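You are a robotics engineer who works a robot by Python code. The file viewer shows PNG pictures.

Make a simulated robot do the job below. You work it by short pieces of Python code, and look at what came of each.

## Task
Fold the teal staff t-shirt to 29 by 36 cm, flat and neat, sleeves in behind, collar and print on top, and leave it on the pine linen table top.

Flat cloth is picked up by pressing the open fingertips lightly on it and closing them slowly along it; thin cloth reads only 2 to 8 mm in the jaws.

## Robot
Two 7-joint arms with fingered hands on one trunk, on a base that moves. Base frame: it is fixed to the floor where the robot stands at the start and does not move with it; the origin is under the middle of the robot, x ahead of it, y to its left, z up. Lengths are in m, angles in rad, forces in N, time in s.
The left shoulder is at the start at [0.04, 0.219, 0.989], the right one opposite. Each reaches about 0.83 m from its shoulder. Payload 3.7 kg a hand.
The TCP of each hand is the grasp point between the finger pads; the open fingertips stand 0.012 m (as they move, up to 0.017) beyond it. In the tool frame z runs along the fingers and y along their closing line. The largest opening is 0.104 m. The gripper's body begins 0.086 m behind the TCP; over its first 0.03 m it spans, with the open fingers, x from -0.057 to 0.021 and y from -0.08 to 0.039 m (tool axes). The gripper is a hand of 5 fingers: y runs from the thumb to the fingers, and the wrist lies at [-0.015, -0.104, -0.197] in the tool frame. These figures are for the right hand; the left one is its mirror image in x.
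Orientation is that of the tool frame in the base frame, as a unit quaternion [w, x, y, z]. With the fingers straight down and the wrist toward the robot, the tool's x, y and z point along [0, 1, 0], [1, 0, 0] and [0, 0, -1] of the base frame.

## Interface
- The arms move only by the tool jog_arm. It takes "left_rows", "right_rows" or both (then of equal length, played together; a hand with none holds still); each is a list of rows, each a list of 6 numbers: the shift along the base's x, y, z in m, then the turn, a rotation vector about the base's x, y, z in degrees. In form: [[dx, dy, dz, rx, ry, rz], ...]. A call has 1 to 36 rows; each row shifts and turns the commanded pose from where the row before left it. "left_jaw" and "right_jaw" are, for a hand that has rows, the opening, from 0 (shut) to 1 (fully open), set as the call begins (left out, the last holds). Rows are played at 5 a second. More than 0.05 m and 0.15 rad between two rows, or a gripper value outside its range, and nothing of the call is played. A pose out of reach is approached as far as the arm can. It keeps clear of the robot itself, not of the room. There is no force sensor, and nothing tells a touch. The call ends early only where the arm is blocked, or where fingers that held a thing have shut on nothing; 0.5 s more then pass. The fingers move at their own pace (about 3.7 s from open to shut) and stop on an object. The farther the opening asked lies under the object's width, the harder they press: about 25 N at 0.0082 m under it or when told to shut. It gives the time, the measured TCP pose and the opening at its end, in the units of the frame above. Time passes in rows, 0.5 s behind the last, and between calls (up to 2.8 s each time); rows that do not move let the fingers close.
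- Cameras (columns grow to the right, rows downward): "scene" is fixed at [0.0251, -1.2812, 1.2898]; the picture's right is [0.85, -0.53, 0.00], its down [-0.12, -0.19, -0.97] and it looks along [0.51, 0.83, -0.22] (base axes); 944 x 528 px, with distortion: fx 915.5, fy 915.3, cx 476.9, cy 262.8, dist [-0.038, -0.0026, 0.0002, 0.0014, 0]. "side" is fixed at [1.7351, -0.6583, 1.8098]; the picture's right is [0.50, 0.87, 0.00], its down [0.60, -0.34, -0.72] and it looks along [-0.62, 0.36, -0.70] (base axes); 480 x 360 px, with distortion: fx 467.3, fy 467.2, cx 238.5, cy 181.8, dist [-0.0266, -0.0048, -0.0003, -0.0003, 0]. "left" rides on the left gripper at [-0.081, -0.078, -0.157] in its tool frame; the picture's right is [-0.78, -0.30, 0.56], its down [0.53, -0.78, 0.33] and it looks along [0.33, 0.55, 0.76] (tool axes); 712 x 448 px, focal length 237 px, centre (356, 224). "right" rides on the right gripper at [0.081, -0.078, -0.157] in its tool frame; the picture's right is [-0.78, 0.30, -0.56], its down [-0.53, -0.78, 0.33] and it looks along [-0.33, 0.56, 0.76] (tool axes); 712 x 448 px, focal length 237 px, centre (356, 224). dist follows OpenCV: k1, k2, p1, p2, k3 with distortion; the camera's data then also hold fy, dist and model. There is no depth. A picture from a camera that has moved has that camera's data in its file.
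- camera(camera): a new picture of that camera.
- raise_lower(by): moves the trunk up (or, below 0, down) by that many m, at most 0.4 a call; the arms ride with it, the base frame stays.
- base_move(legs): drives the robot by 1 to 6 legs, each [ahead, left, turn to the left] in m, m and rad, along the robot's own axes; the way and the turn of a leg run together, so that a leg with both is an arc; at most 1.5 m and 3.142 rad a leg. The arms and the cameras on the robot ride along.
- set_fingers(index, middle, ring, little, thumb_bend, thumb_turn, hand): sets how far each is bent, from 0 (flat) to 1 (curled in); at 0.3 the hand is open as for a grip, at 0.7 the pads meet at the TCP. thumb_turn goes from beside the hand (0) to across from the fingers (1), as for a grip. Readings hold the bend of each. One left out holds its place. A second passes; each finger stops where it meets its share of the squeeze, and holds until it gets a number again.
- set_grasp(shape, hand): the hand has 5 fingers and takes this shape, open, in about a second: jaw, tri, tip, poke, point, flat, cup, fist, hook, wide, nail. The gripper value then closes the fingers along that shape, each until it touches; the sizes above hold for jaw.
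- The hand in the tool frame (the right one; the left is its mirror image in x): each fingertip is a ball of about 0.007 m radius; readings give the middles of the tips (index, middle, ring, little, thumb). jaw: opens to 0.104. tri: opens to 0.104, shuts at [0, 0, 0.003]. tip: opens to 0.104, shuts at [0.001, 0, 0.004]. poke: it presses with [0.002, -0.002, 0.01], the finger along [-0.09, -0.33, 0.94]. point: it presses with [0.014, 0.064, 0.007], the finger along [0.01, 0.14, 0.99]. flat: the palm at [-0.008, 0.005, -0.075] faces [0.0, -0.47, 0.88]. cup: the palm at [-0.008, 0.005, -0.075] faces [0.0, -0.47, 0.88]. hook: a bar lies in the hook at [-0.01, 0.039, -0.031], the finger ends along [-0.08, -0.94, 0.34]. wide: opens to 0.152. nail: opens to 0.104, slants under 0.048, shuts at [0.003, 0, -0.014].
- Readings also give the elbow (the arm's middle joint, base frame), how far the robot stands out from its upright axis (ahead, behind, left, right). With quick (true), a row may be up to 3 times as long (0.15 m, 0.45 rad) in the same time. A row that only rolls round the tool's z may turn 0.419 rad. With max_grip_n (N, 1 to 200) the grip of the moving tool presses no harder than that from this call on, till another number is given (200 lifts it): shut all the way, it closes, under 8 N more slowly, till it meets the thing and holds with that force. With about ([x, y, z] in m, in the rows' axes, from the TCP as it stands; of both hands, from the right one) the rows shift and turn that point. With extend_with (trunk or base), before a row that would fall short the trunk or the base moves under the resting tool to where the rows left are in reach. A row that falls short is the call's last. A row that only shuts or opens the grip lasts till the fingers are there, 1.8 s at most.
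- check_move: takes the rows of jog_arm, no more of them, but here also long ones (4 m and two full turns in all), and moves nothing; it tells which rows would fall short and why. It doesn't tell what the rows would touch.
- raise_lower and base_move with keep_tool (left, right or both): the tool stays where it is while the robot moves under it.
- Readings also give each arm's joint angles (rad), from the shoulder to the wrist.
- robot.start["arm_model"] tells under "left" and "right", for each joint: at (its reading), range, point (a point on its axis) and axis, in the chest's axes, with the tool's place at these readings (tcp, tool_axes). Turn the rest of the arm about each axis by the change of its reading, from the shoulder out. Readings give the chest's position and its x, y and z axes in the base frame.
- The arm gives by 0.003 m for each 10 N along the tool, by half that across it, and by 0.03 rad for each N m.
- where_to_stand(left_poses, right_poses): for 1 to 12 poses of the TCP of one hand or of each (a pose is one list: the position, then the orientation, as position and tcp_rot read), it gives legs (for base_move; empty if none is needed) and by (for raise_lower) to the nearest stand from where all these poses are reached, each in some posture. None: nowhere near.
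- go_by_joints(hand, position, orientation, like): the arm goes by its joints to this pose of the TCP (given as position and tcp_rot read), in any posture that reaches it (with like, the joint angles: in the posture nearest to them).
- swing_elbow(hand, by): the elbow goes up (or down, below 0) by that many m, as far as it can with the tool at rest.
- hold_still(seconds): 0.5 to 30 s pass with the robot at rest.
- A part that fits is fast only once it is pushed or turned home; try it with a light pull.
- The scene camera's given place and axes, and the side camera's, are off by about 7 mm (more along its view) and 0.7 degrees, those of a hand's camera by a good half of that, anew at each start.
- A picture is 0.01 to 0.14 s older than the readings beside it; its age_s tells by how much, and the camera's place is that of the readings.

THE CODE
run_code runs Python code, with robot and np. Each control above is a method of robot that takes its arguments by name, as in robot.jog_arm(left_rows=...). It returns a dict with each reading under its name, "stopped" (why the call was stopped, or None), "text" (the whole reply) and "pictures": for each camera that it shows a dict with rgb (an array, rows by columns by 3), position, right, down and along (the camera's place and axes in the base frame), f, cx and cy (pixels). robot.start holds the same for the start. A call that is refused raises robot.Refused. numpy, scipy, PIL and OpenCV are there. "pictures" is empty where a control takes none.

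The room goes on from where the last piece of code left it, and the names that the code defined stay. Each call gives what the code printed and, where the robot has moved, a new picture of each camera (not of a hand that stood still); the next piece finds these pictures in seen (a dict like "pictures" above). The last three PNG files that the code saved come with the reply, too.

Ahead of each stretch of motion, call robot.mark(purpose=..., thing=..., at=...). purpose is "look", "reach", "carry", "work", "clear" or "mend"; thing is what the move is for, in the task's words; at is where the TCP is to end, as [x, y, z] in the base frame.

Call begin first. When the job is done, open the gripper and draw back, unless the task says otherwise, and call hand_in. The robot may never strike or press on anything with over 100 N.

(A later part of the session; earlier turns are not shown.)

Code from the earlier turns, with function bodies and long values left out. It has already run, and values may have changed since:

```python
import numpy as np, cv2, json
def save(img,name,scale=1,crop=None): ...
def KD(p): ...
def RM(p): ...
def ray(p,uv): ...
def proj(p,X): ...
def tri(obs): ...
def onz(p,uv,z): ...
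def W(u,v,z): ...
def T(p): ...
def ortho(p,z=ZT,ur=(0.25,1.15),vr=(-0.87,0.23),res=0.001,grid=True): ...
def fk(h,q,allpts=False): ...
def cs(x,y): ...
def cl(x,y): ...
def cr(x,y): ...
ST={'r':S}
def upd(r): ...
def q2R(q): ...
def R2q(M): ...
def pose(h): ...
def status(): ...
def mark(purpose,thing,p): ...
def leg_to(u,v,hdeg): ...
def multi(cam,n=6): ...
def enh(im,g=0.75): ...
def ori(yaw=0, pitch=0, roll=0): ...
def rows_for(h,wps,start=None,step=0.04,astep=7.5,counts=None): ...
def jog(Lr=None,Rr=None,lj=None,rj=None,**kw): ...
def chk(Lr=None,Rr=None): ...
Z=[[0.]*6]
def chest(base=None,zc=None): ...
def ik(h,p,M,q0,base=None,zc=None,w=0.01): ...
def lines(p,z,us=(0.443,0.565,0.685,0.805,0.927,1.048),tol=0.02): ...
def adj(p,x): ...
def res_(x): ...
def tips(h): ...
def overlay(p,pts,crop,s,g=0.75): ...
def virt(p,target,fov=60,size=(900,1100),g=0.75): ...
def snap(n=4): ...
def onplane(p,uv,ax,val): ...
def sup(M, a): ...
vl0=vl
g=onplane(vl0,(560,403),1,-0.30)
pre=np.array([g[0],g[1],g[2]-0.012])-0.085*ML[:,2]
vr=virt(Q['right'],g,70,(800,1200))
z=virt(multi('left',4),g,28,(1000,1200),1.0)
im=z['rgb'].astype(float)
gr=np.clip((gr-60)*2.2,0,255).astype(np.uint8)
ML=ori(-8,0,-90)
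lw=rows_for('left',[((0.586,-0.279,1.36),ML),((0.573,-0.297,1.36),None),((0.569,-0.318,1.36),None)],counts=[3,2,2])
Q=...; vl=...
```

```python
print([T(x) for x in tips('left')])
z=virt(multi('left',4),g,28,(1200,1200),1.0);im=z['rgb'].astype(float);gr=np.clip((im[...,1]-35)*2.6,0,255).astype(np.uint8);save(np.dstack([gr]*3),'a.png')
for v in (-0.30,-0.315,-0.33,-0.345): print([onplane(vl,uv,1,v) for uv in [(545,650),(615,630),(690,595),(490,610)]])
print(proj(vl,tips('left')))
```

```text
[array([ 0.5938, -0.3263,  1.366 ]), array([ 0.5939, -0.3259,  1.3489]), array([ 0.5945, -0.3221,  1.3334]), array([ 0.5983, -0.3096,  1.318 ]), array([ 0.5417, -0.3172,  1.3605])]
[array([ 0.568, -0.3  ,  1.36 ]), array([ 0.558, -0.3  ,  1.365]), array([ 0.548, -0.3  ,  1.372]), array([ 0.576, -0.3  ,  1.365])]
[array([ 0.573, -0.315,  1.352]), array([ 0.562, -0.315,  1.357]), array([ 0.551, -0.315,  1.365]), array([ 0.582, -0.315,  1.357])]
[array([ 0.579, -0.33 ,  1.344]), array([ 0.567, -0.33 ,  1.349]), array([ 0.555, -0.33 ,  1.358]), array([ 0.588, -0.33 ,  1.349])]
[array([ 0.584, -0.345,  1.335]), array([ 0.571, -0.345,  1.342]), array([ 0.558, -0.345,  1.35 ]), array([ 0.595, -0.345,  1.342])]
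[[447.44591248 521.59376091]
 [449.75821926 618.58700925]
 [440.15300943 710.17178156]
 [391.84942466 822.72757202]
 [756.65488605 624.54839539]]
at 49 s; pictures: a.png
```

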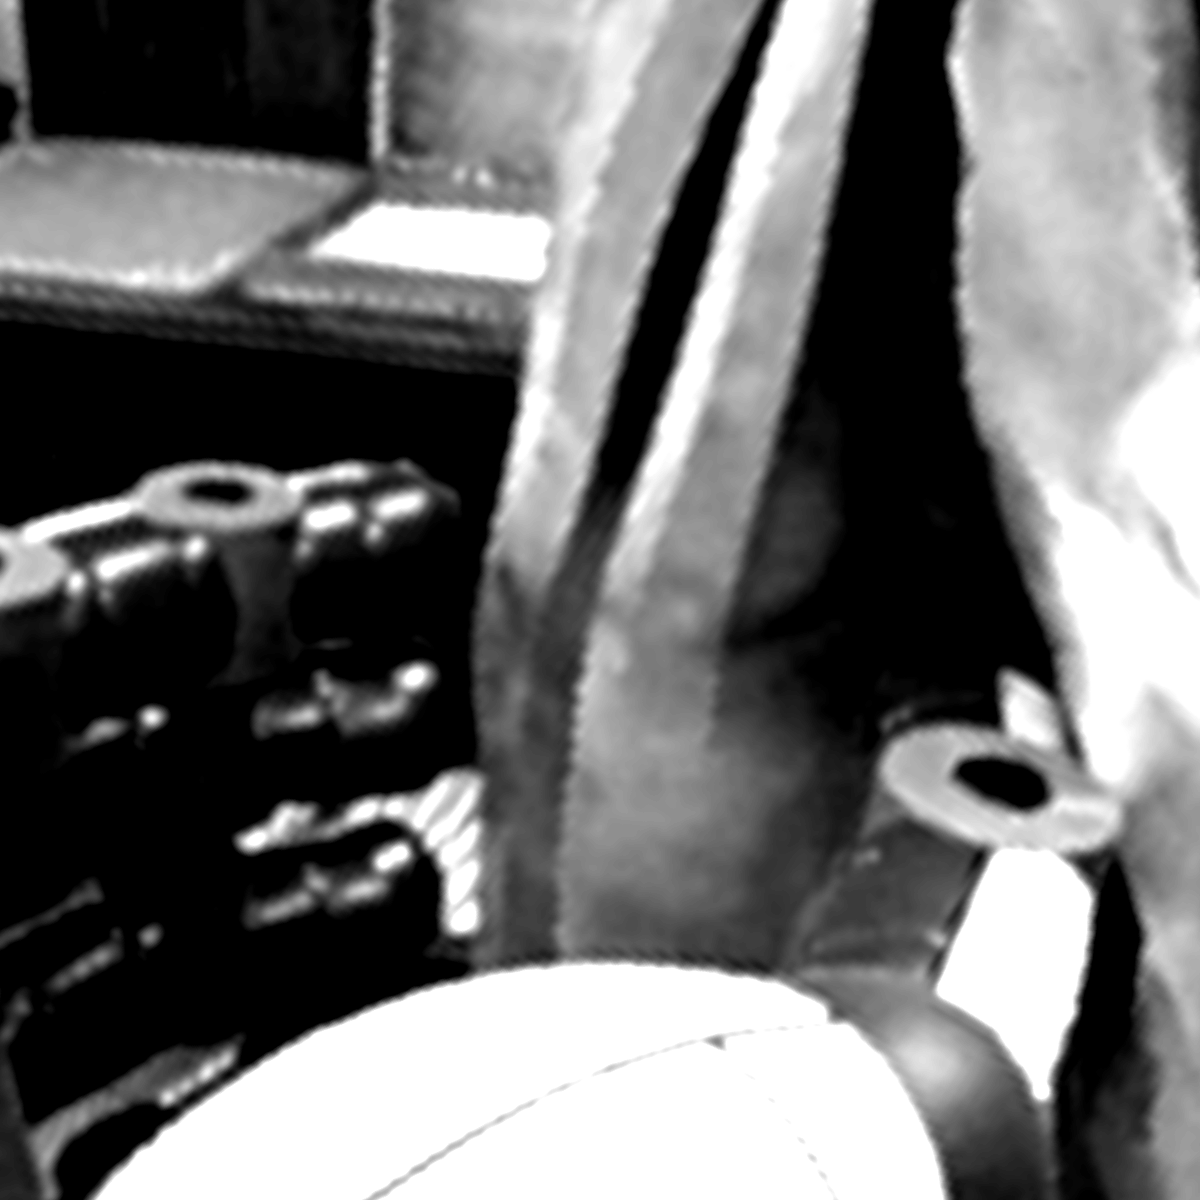

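```python
r=jog(rows_for('left',[((0.570,-0.322,1.361),None)])+Z*9,None,lj=0.0);status();print(r['left_bend'],r['left_fingertips'])
Q=snap(1)
vl=virt(Q['left'],g,50,(1100,1200));save(vl['rgb'],'a.png')
```

```text
left [ 0.57  -0.321  1.36 ] z [-0.14 -0.99 -0.  ] y [ 0.99 -0.14 -0.  ] w 0.0 q [1.957, 0.906, -1.571, 2.068, 1.239, -0.195, 2.243] elb [0.37 0.15 1.3 ]
right [ 0.549 -0.341  1.454] z [ 0.07  0.83 -0.55] y [0.34 0.5  0.8 ] w 0.0094 q [1.602, 0.675, -0.654, 1.717, -1.155, 0.88, -3.005] elb [ 0.43 -0.71  1.24]
t 51.6 base [ 0.1328 -0.3094] 0.1 chest [ 0.1336 -0.3074  1.2174] [-0.456, 0.016]
[0.69, 0.71, 0.71, 0.72, 0.7, 1.0] [[-0.0068, 0.0028, 0.0035], [0.0105, 0.0027, 0.0046], [0.0266, 0.0004, 0.0008], [0.0431, 0.0011, -0.0128], [0.0014, -0.0065, 0.003]]
at 53 s; pictures: scene, left, side, a.png
```

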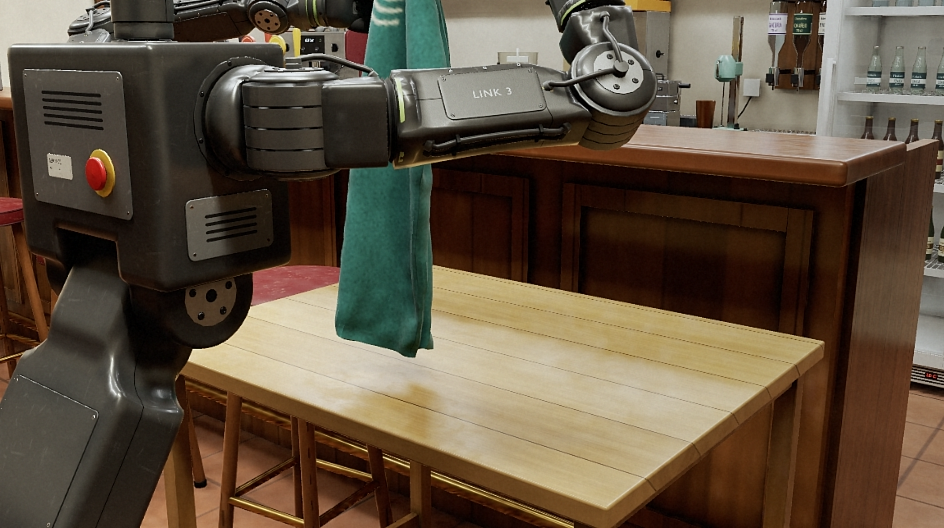

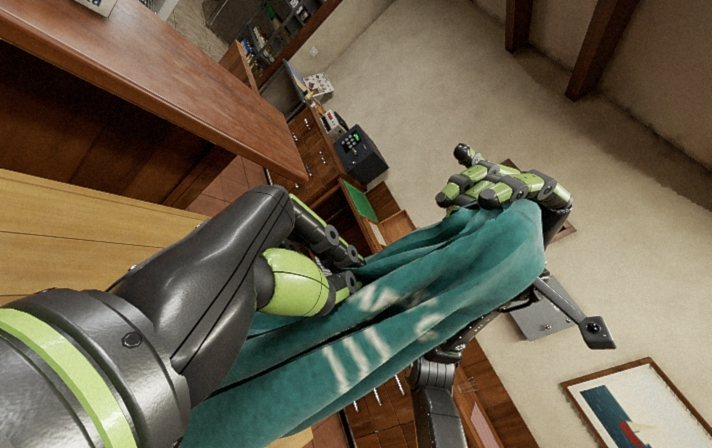

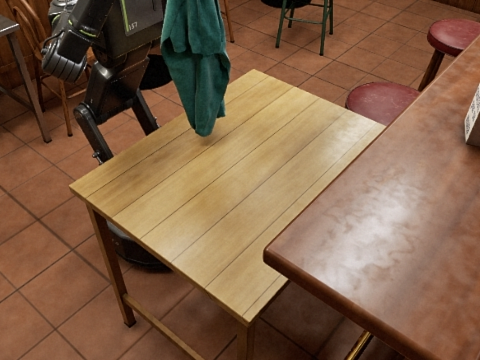

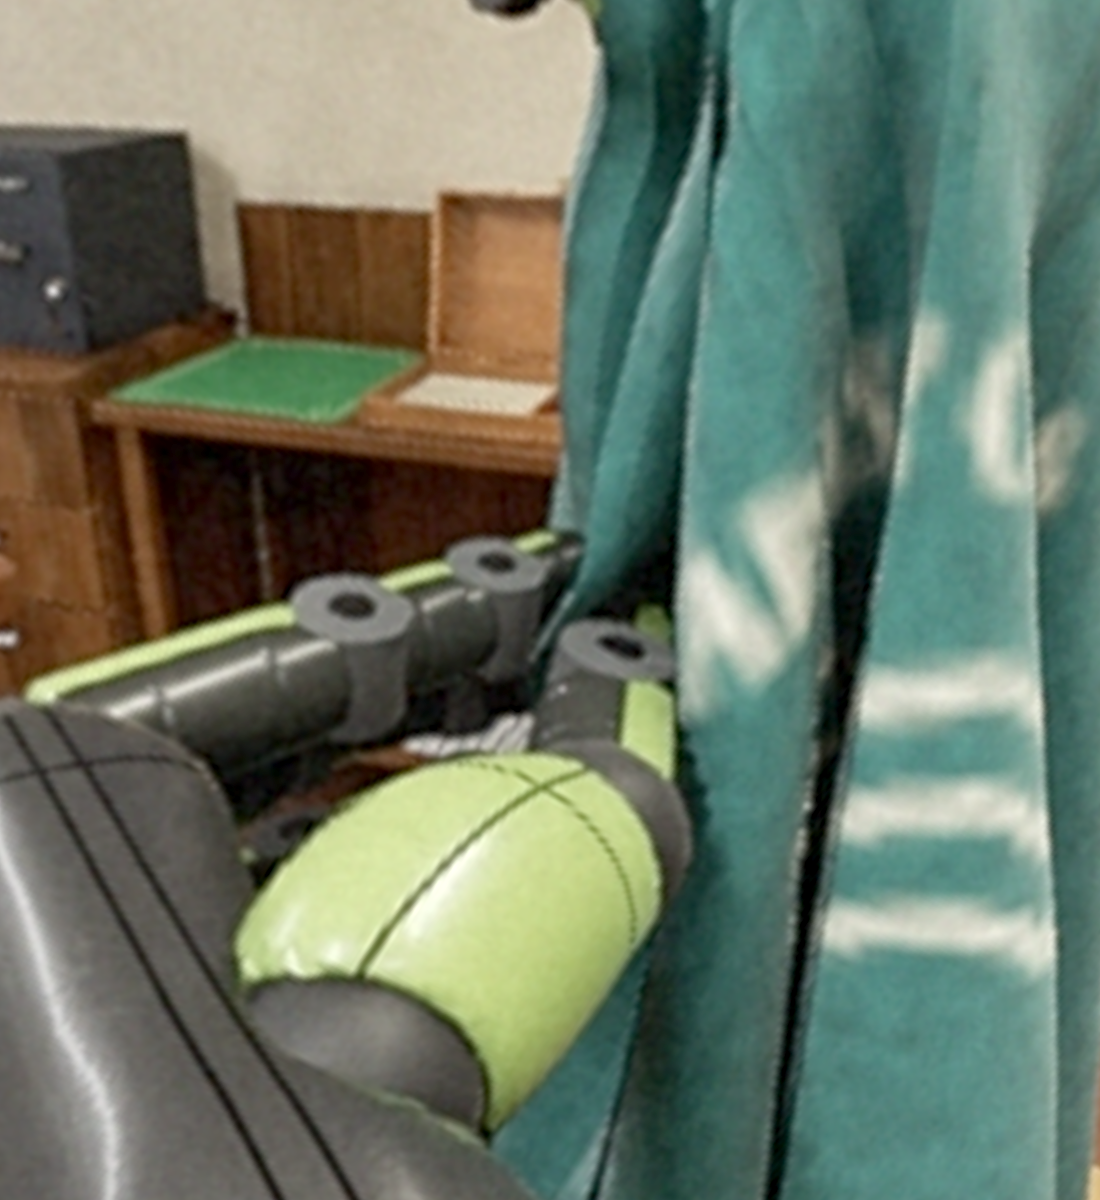

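```python
mark('work','shoulder of the t-shirt',(0.585,-0.25,1.44))
lw=rows_for('left',[((0.58,-0.275,1.385),ori(-8,0,-80)),((0.585,-0.25,1.43),ori(-8,0,-65))],counts=[3,3])
if chk(lw):
    r=jog(lw,None);status();print(r['left_bend'],r['left_fingertips'])
Q=snap(1)
vl=virt(Q['left'],(0.575,-0.28,1.40),60,(1100,1200));vr=virt(Q['right'],(0.575,-0.28,1.40),60,(800,1200));save(np.hstack([vl['rgb'],vr['rgb']]),'a.png')
```

```text
6 rows: every row is in reach
left [ 0.585 -0.25   1.429] z [-0.13 -0.9  -0.42] y [ 0.99 -0.14  0.  ] w 0.0 q [2.159, 0.871, -1.408, 1.672, 2.126, -0.887, 1.241] elb [0.35 0.14 1.34]
right [ 0.55  -0.341  1.454] z [ 0.07  0.83 -0.55] y [0.34 0.5  0.8 ] w 0.0094 q [1.602, 0.674, -0.654, 1.717, -1.155, 0.88, -3.005] elb [ 0.43 -0.71  1.24]
t 55.6 base [ 0.1328 -0.3094] 0.1 chest [ 0.1336 -0.3074  1.2174] [-0.456, 0.016]
[0.69, 0.71, 0.71, 0.72, 0.7, 1.0] [[-0.0068, 0.0028, 0.0035], [0.0105, 0.0027, 0.0046], [0.0266, 0.0004, 0.0008], [0.0431, 0.0011, -0.0128], [0.0014, -0.0065, 0.003]]
at 57 s; pictures: scene, left, side, a.png
```

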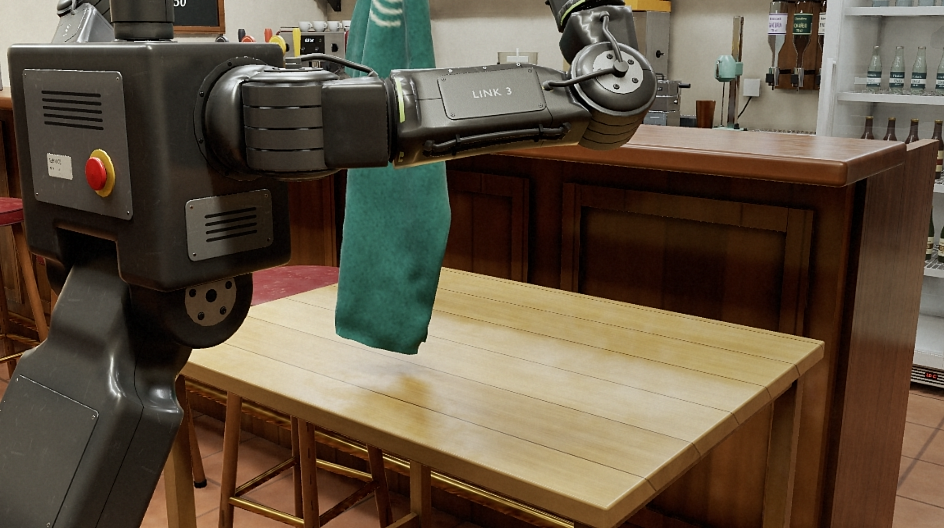

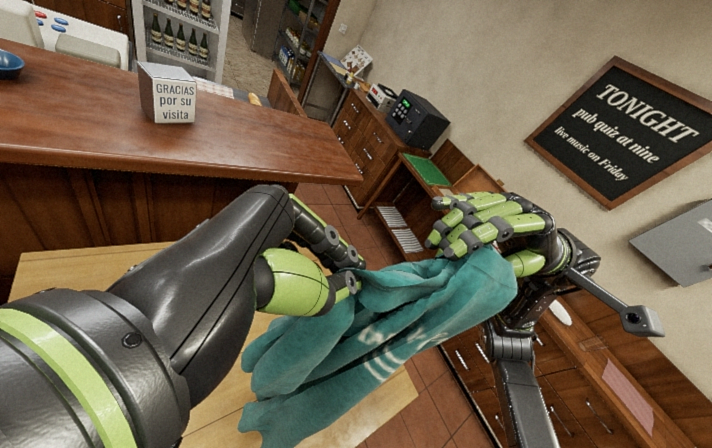

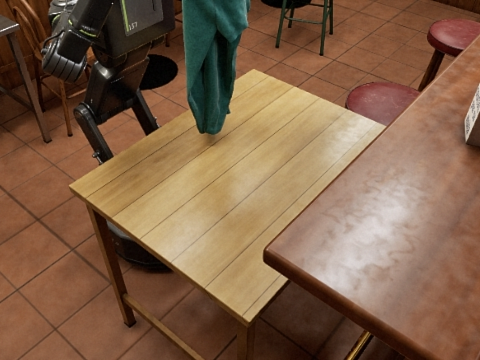

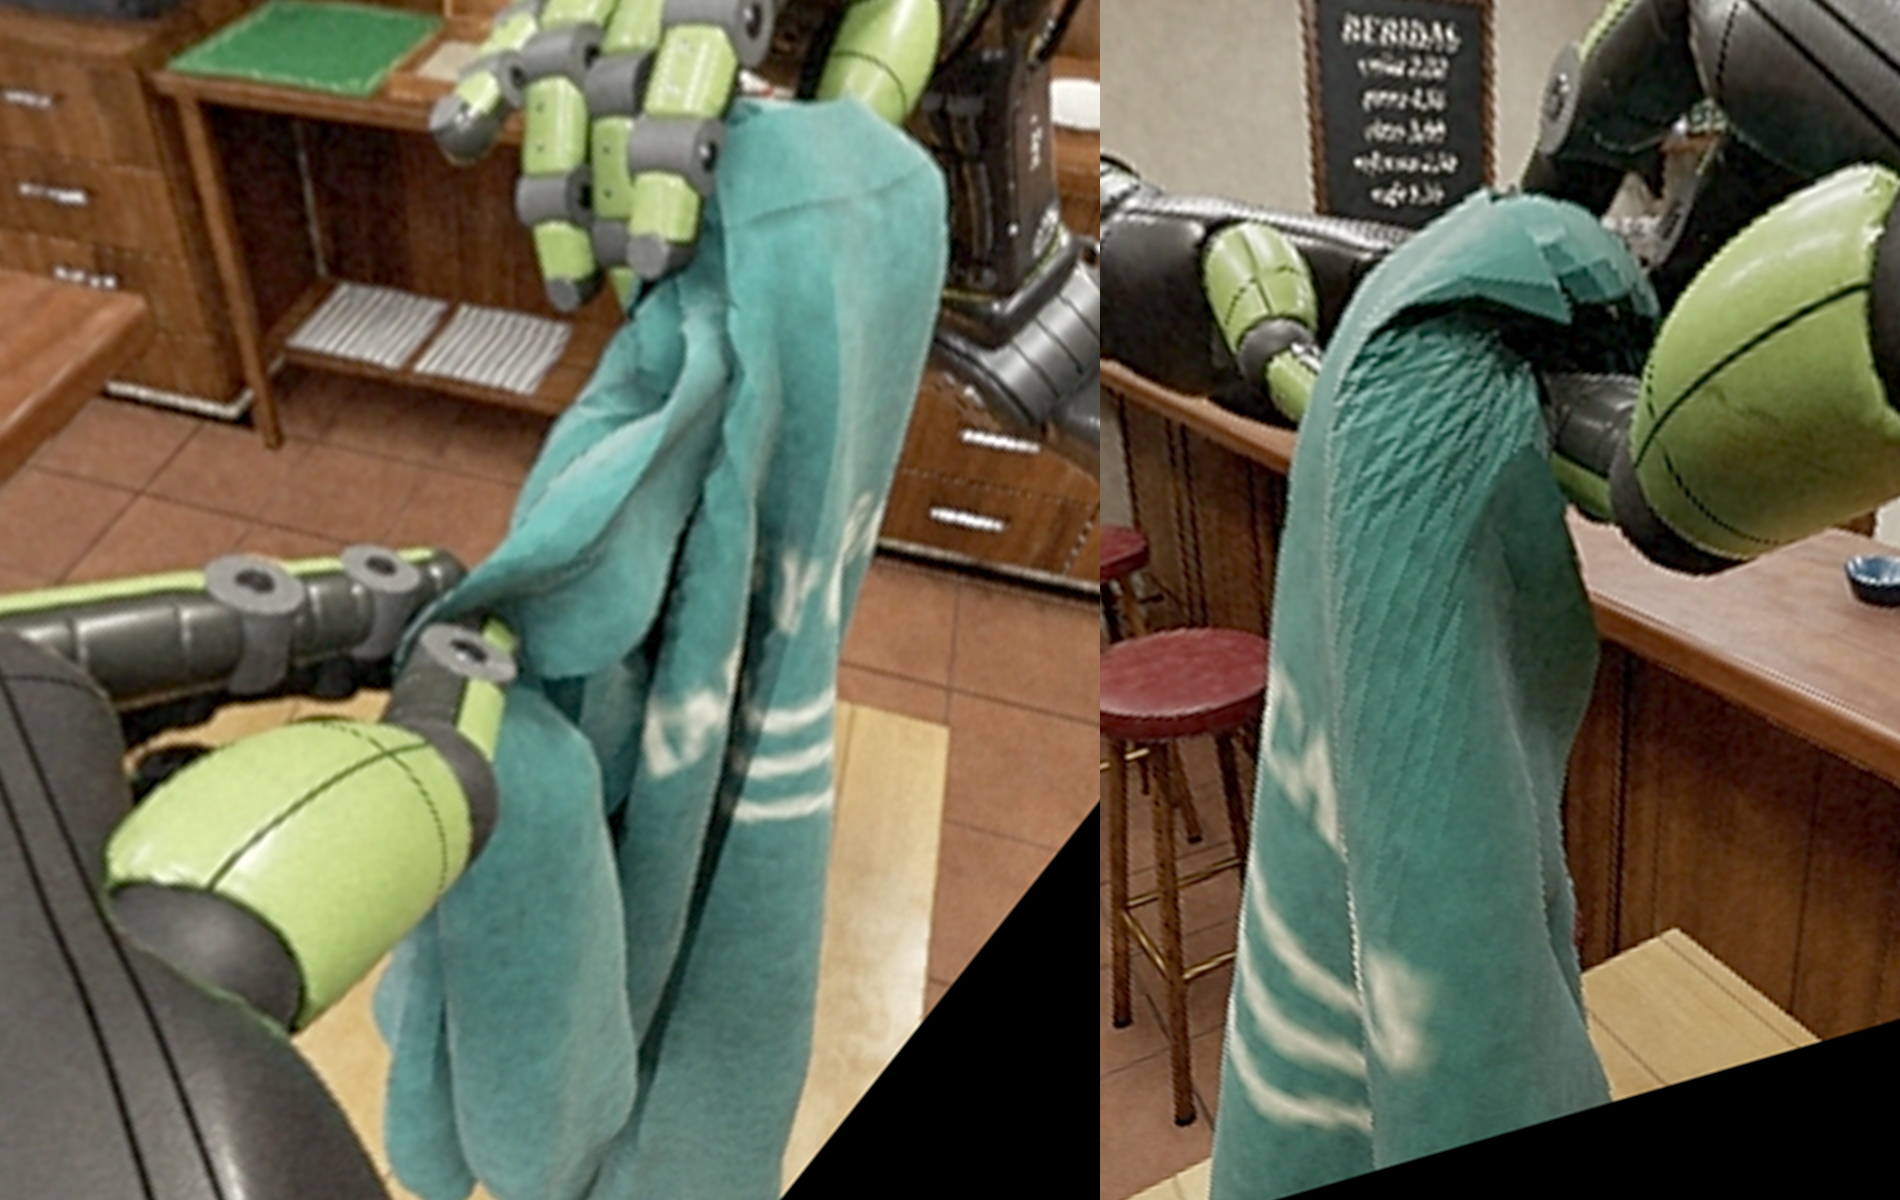

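```python
p,M=pose('right')
MR=ori(10,0,90)
rw=Z*3+rows_for('right',[(p+np.array([0,-0.07,0.02]),M),((0.58,-0.52,1.25),MR)],counts=[2,10])
lw=Z*5+rows_for('left',[((0.60,-0.22,1.55),ori(0,0,-60))],counts=[10])
if chk(lw,rw):
    mark('reach','other shoulder of the t-shirt',(0.59,-0.3,1.25))
    r=jog(lw+Z*3,rw+Z*3,rj=0.6);status();print(r['left_bend'],r['left_fingertips'])
    Q=snap(1)
    vl=virt(Q['left'],(0.6,-0.26,1.3),60,(800,1200));vr=virt(Q['right'],(0.6,-0.26,1.3),70,(1000,1200));save(np.hstack([vl['rgb'],vr['rgb']]),'a.png')
```

```text
15 rows: every row is in reach
left [ 0.6   -0.221  1.552] z [ 0.01 -0.87 -0.5 ] y [1.   0.01 0.  ] w 0.0 q [2.414, 0.646, -1.429, 1.176, 2.129, -1.22, 1.21] elb [0.34 0.09 1.42]
right [ 0.58  -0.519  1.25 ] z [-0.18  0.98 -0.  ] y [0.98 0.18 0.  ] w 0.0641 q [0.503, 0.881, 0.054, 1.862, -1.058, 1.049, -2.286] elb [ 0.29 -0.77  1.05]
t 63.2 base [ 0.1328 -0.3094] 0.1 chest [ 0.1331 -0.3082  1.2177] [-0.456, 0.016]
[0.69, 0.71, 0.72, 0.72, 0.7, 1.0] [[-0.0068, 0.0028, 0.0035], [0.0105, 0.0027, 0.0046], [0.0266, 0.0004, 0.0008], [0.0431, 0.0011, -0.0128], [0.0014, -0.0065, 0.003]]
at 65 s; pictures: scene, right, left, side, a.png
```

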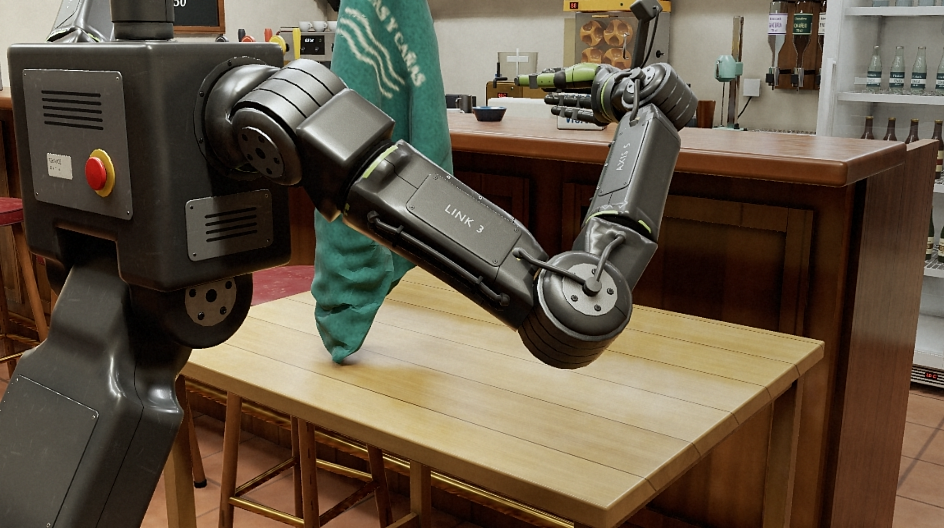

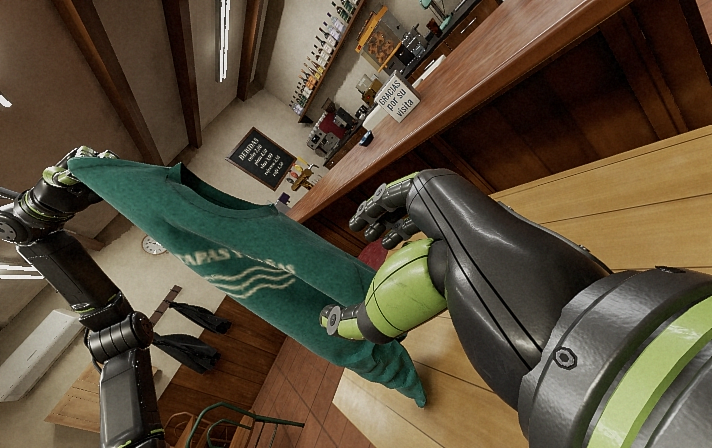

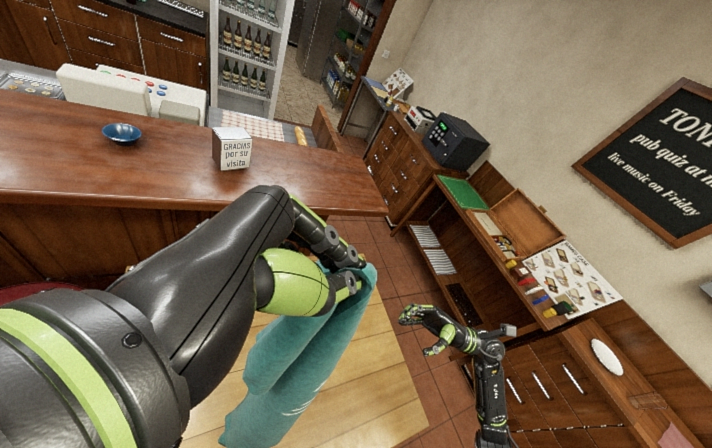

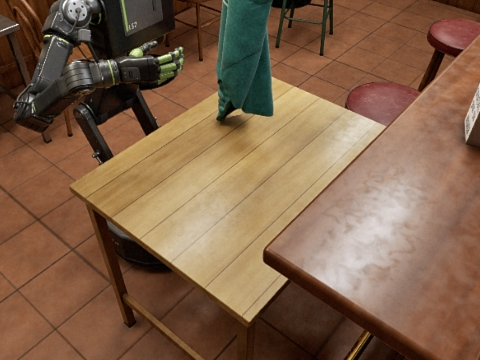

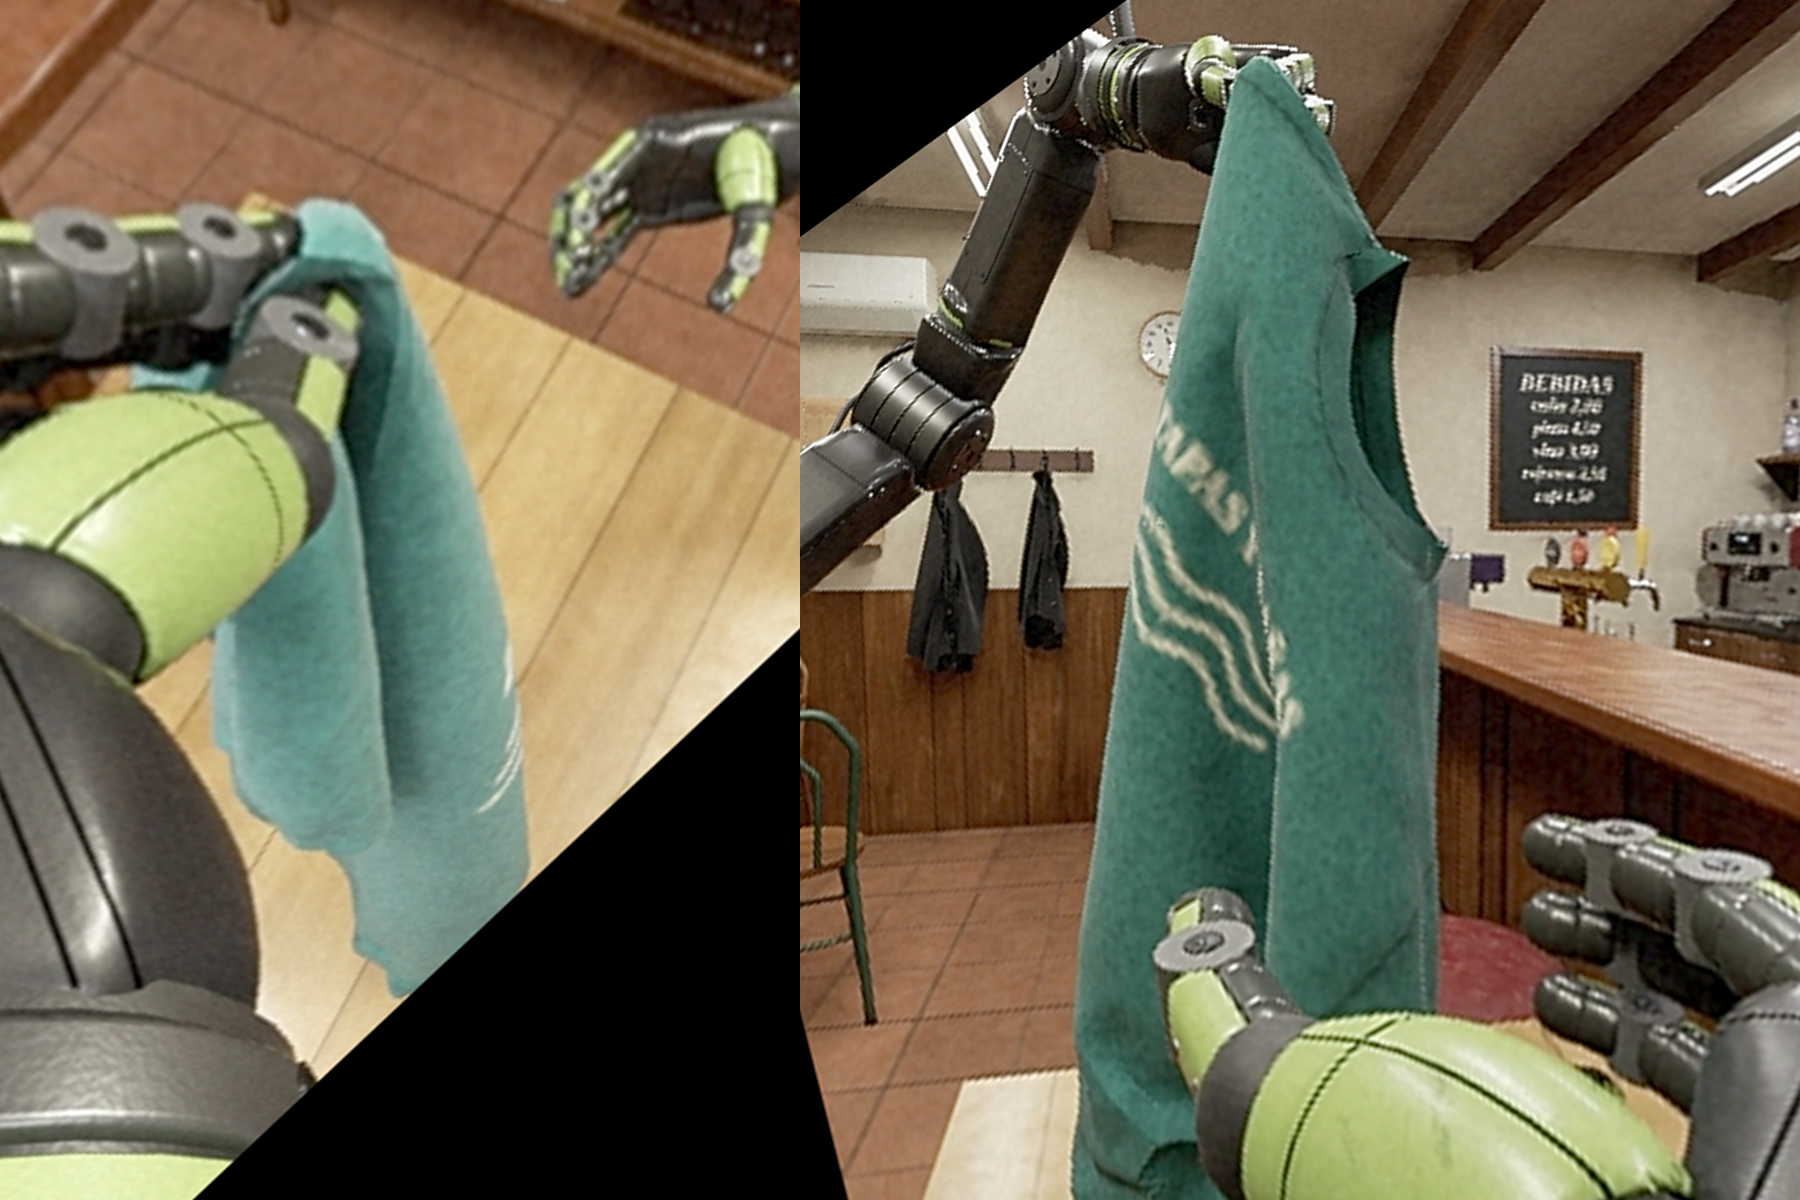

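```python
Q=snap(1);vr=virt(Q['right'],(0.6,-0.26,1.3),70,(1000,1200));vr0=vr
o,d=ray(vr,(620,905));pts=np.array([o+d*s for s in (0.38,0.42,0.46,0.5,0.54)]);print([T(x) for x in pts])
o,d=ray(vr,(645,547));pts2=np.array([o+d*s for s in (0.38,0.42,0.46,0.5)]);print([T(x) for x in pts2])
save(np.hstack([overlay(Q['scene'],np.vstack([pts,pts2]),(310,0,510,250),4),overlay(Q['side'],np.vstack([pts,pts2]),(190,0,290,125),8)]),'b.png')
save(vr['rgb'],'a.png')
```

```text
[array([ 0.6349, -0.3563,  1.1799]), array([ 0.6458, -0.3213,  1.1639]), array([ 0.6567, -0.2863,  1.1479]), array([ 0.6676, -0.2513,  1.1319]), array([ 0.6786, -0.2163,  1.116 ])]
[array([ 0.653 , -0.329 ,  1.3275]), array([ 0.6658, -0.2911,  1.3271]), array([ 0.6787, -0.2532,  1.3267]), array([ 0.6915, -0.2153,  1.3263])]
at 65 s; pictures: b.png, a.png
```

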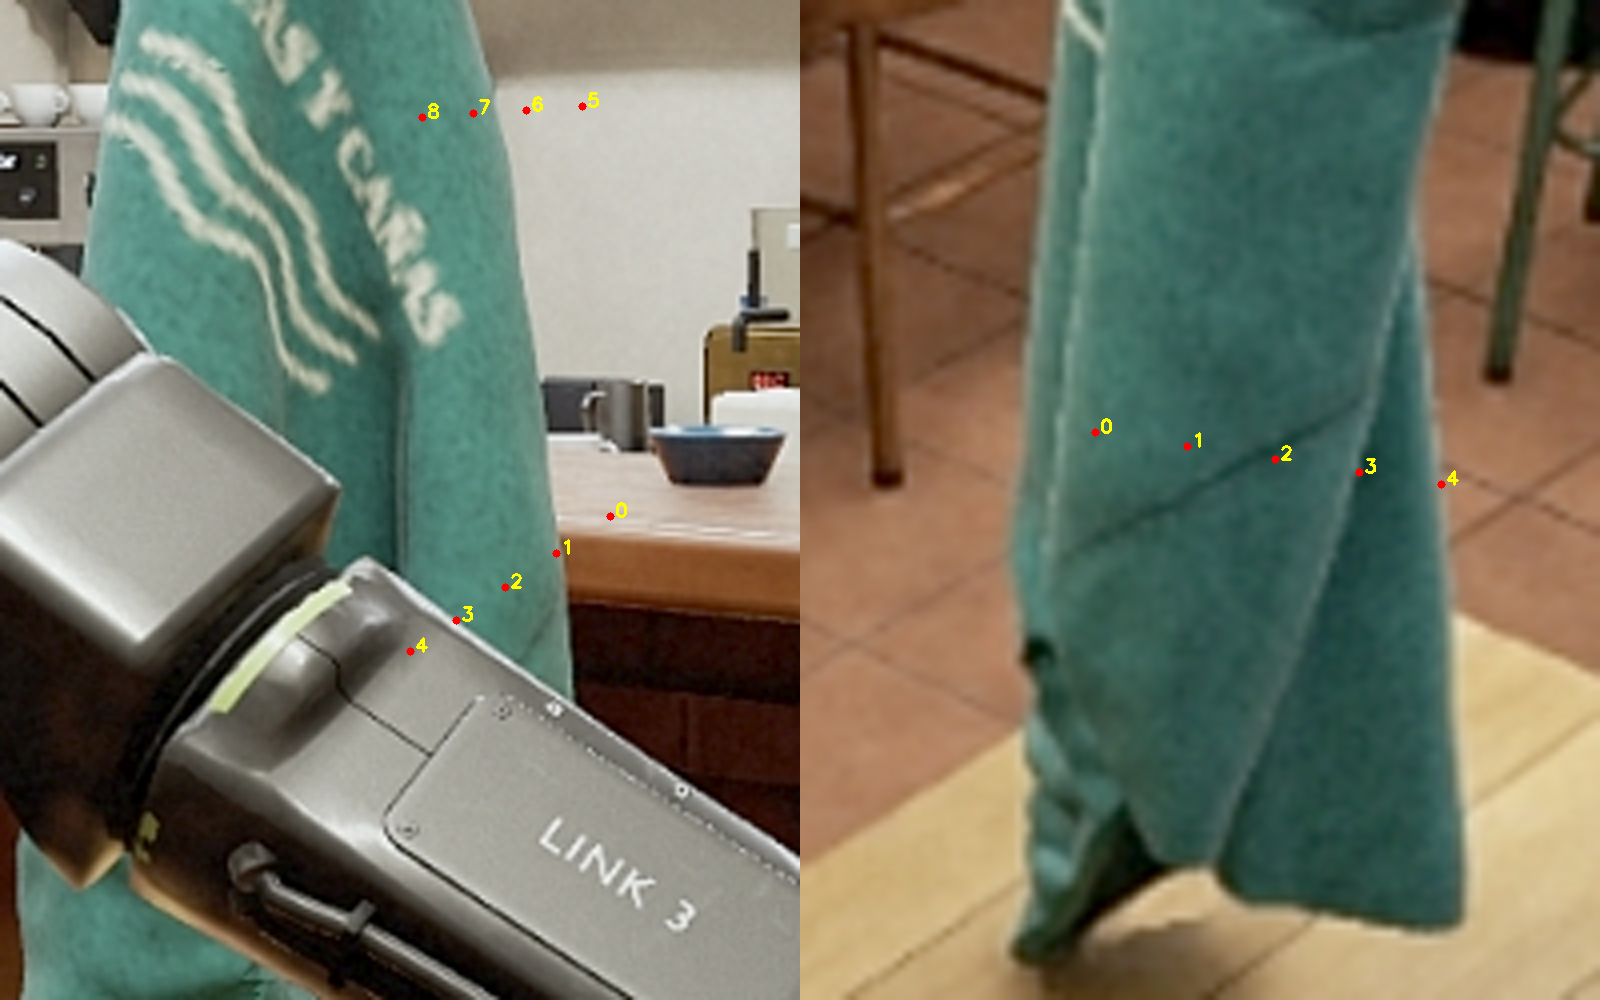

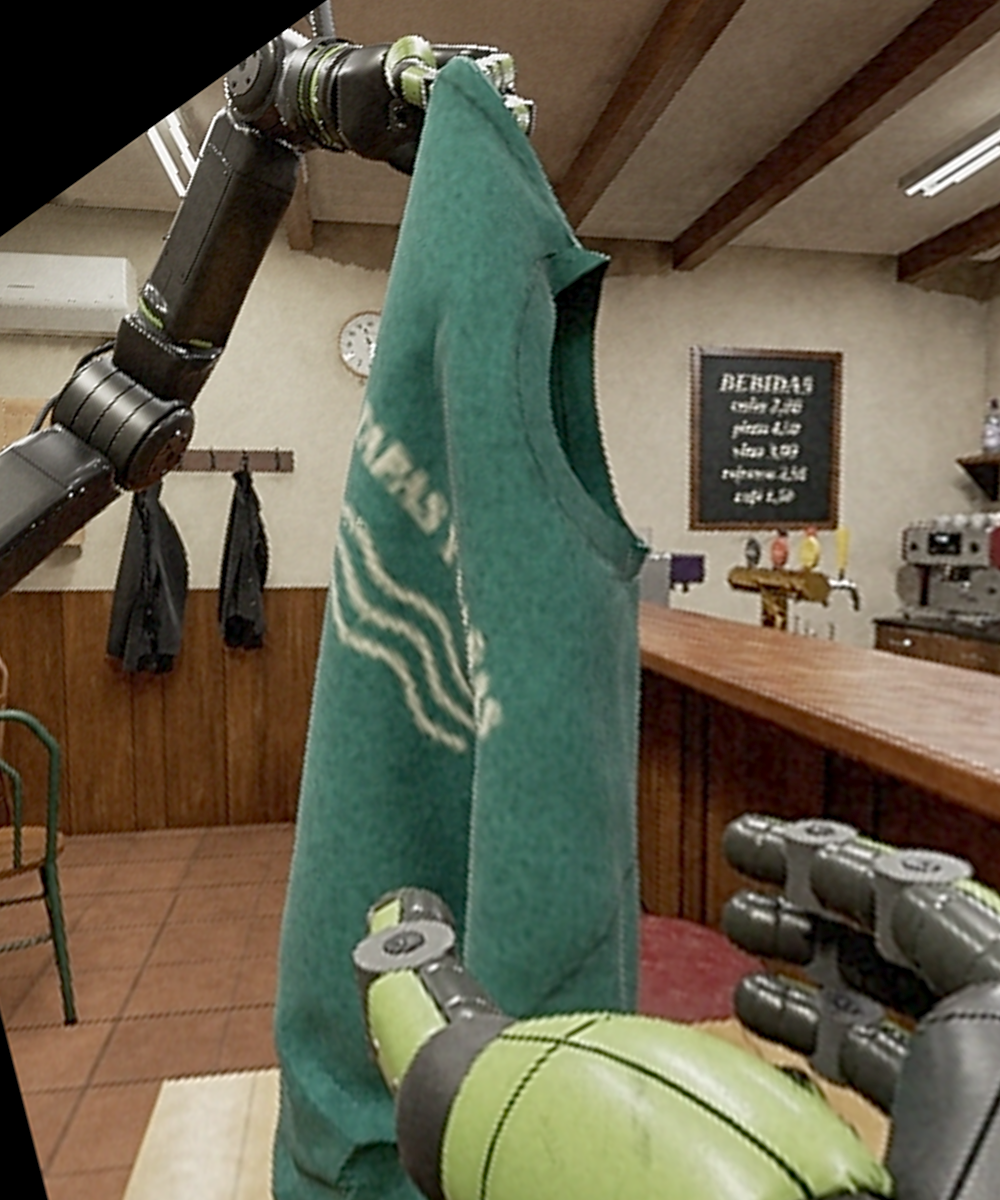

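```python
X,e=tri([(Q['side'],(260.6,50.6)),(vr,(620,930))]);print(T(X),e)
X,e=tri([(Q['side'],(190+460/8,455/8)),(vr,(580,970))]);print(T(X),e)
lw=rows_for('left',[((0.60,-0.22,1.565),ori(-95,50))])
n=len(lw)
rw=rows_for('right',[((0.66,-0.47,1.19),ori(25,0,90))],counts=[n])
chk(lw,rw)
qL=np.array(ST['r']['left_joint angles']);qR=np.array(ST['r']['right_joint angles'])
print(ik('left',(0.60,-0.22,1.565),ori(-95,50),qL))
for y in (25,45,60): print(ik('right',(0.58,-0.29,1.18),ori(y,0,90),qR))
```

```text
[ 0.6639 -0.247   1.1347] [0.0173, 0.0173]
[ 0.6369 -0.2718  1.1215] [0.012, 0.012]
13 rows: every row is in reach
(array([ 2.16208283,  0.2808872 , -0.88515663,  0.37833564,  2.51422308,
       -1.64199582, -0.74452471]), 0.005231495887479836, array([ 0.42128698, -0.01505858,  1.40079561]))
(array([ 0.66921388,  0.42462669, -0.43818066,  1.84638961, -1.41261618,
        0.91990296, -2.28249569]), 0.00034128692397084276, array([ 0.36776804, -0.64930645,  0.99988358]))
(array([ 0.82544282,  0.28543504, -0.43085718,  1.48774955, -1.14364597,
        1.29887614, -2.5569908 ]), 0.0006441768578860519, array([ 0.40978289, -0.60762181,  1.02339206]))
(array([ 0.96169284,  0.15582038, -0.42848823,  1.17667717, -1.06783236,
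        1.60209261, -2.68847171]), 0.0012206278794372391, array([ 0.44051671, -0.56731153,  1.05295432]))
at 65 s; pictures: scene, side
```

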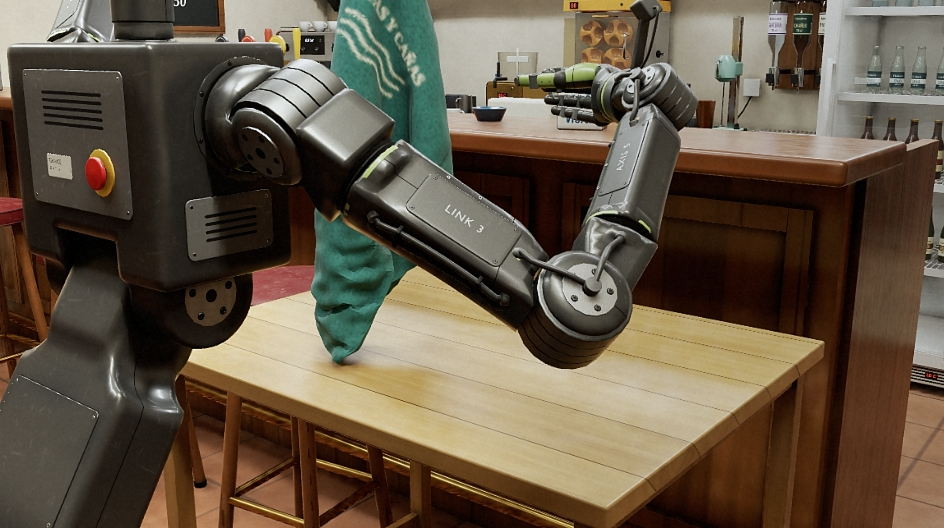

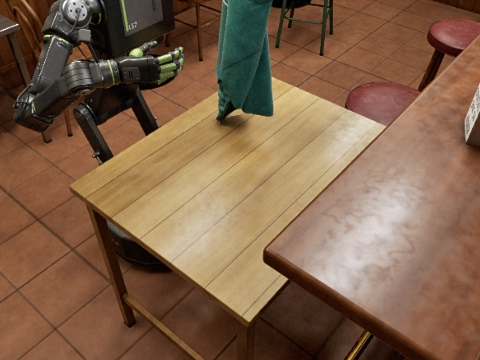

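```python
lw=rows_for('left',[((0.575,-0.22,1.565),ori(-95,55))])
n=len(lw)
rw=rows_for('right',[((0.64,-0.47,1.17),ori(25,0,90))],counts=[n])
if chk(lw,rw):
    mark('reach','other shoulder of the t-shirt',(0.57,-0.3,1.15))
    r=jog(lw+Z*4,rw+Z*4);status();print(r['left_bend'],r['left_fingertips'])
    Q=snap(1)
    vr=virt(Q['right'],(0.57,-0.26,1.25),70,(1000,1200));save(vr['rgb'],'a.png')
    save(np.hstack([overlay(Q['scene'],np.zeros((1,3)),(280,0,480,250),4),overlay(Q['side'],np.zeros((1,3)),(175,0,275,125),8)]),'b.png')
```

```text
13 rows: every row is in reach
left [ 0.575 -0.219  1.564] z [-0.07 -0.81 -0.58] y [-0.04 -0.57  0.82] w 0.0 q [2.011, 0.415, -0.744, 0.77, 2.484, -1.447, -0.593] elb [0.43 0.03 1.36]
right [ 0.64  -0.468  1.169] z [-0.42  0.91  0.  ] y [ 0.91  0.42 -0.  ] w 0.0641 q [0.717, 0.606, -0.201, 1.433, -1.044, 1.3, -2.635] elb [ 0.36 -0.7   1.03]
t 68.2 base [ 0.1328 -0.3094] 0.1 chest [ 0.1344 -0.3078  1.2183] [-0.456, 0.016]
[0.7, 0.71, 0.72, 0.72, 0.7, 1.0] [[-0.0068, 0.0022, 0.0037], [0.0097, 0.0045, 0.0046], [0.0266, 0.0004, 0.0008], [0.0431, 0.0011, -0.0128], [0.0019, -0.007, 0.0026]]
at 70 s; pictures: scene, right, left, side, a.png, b.png
```

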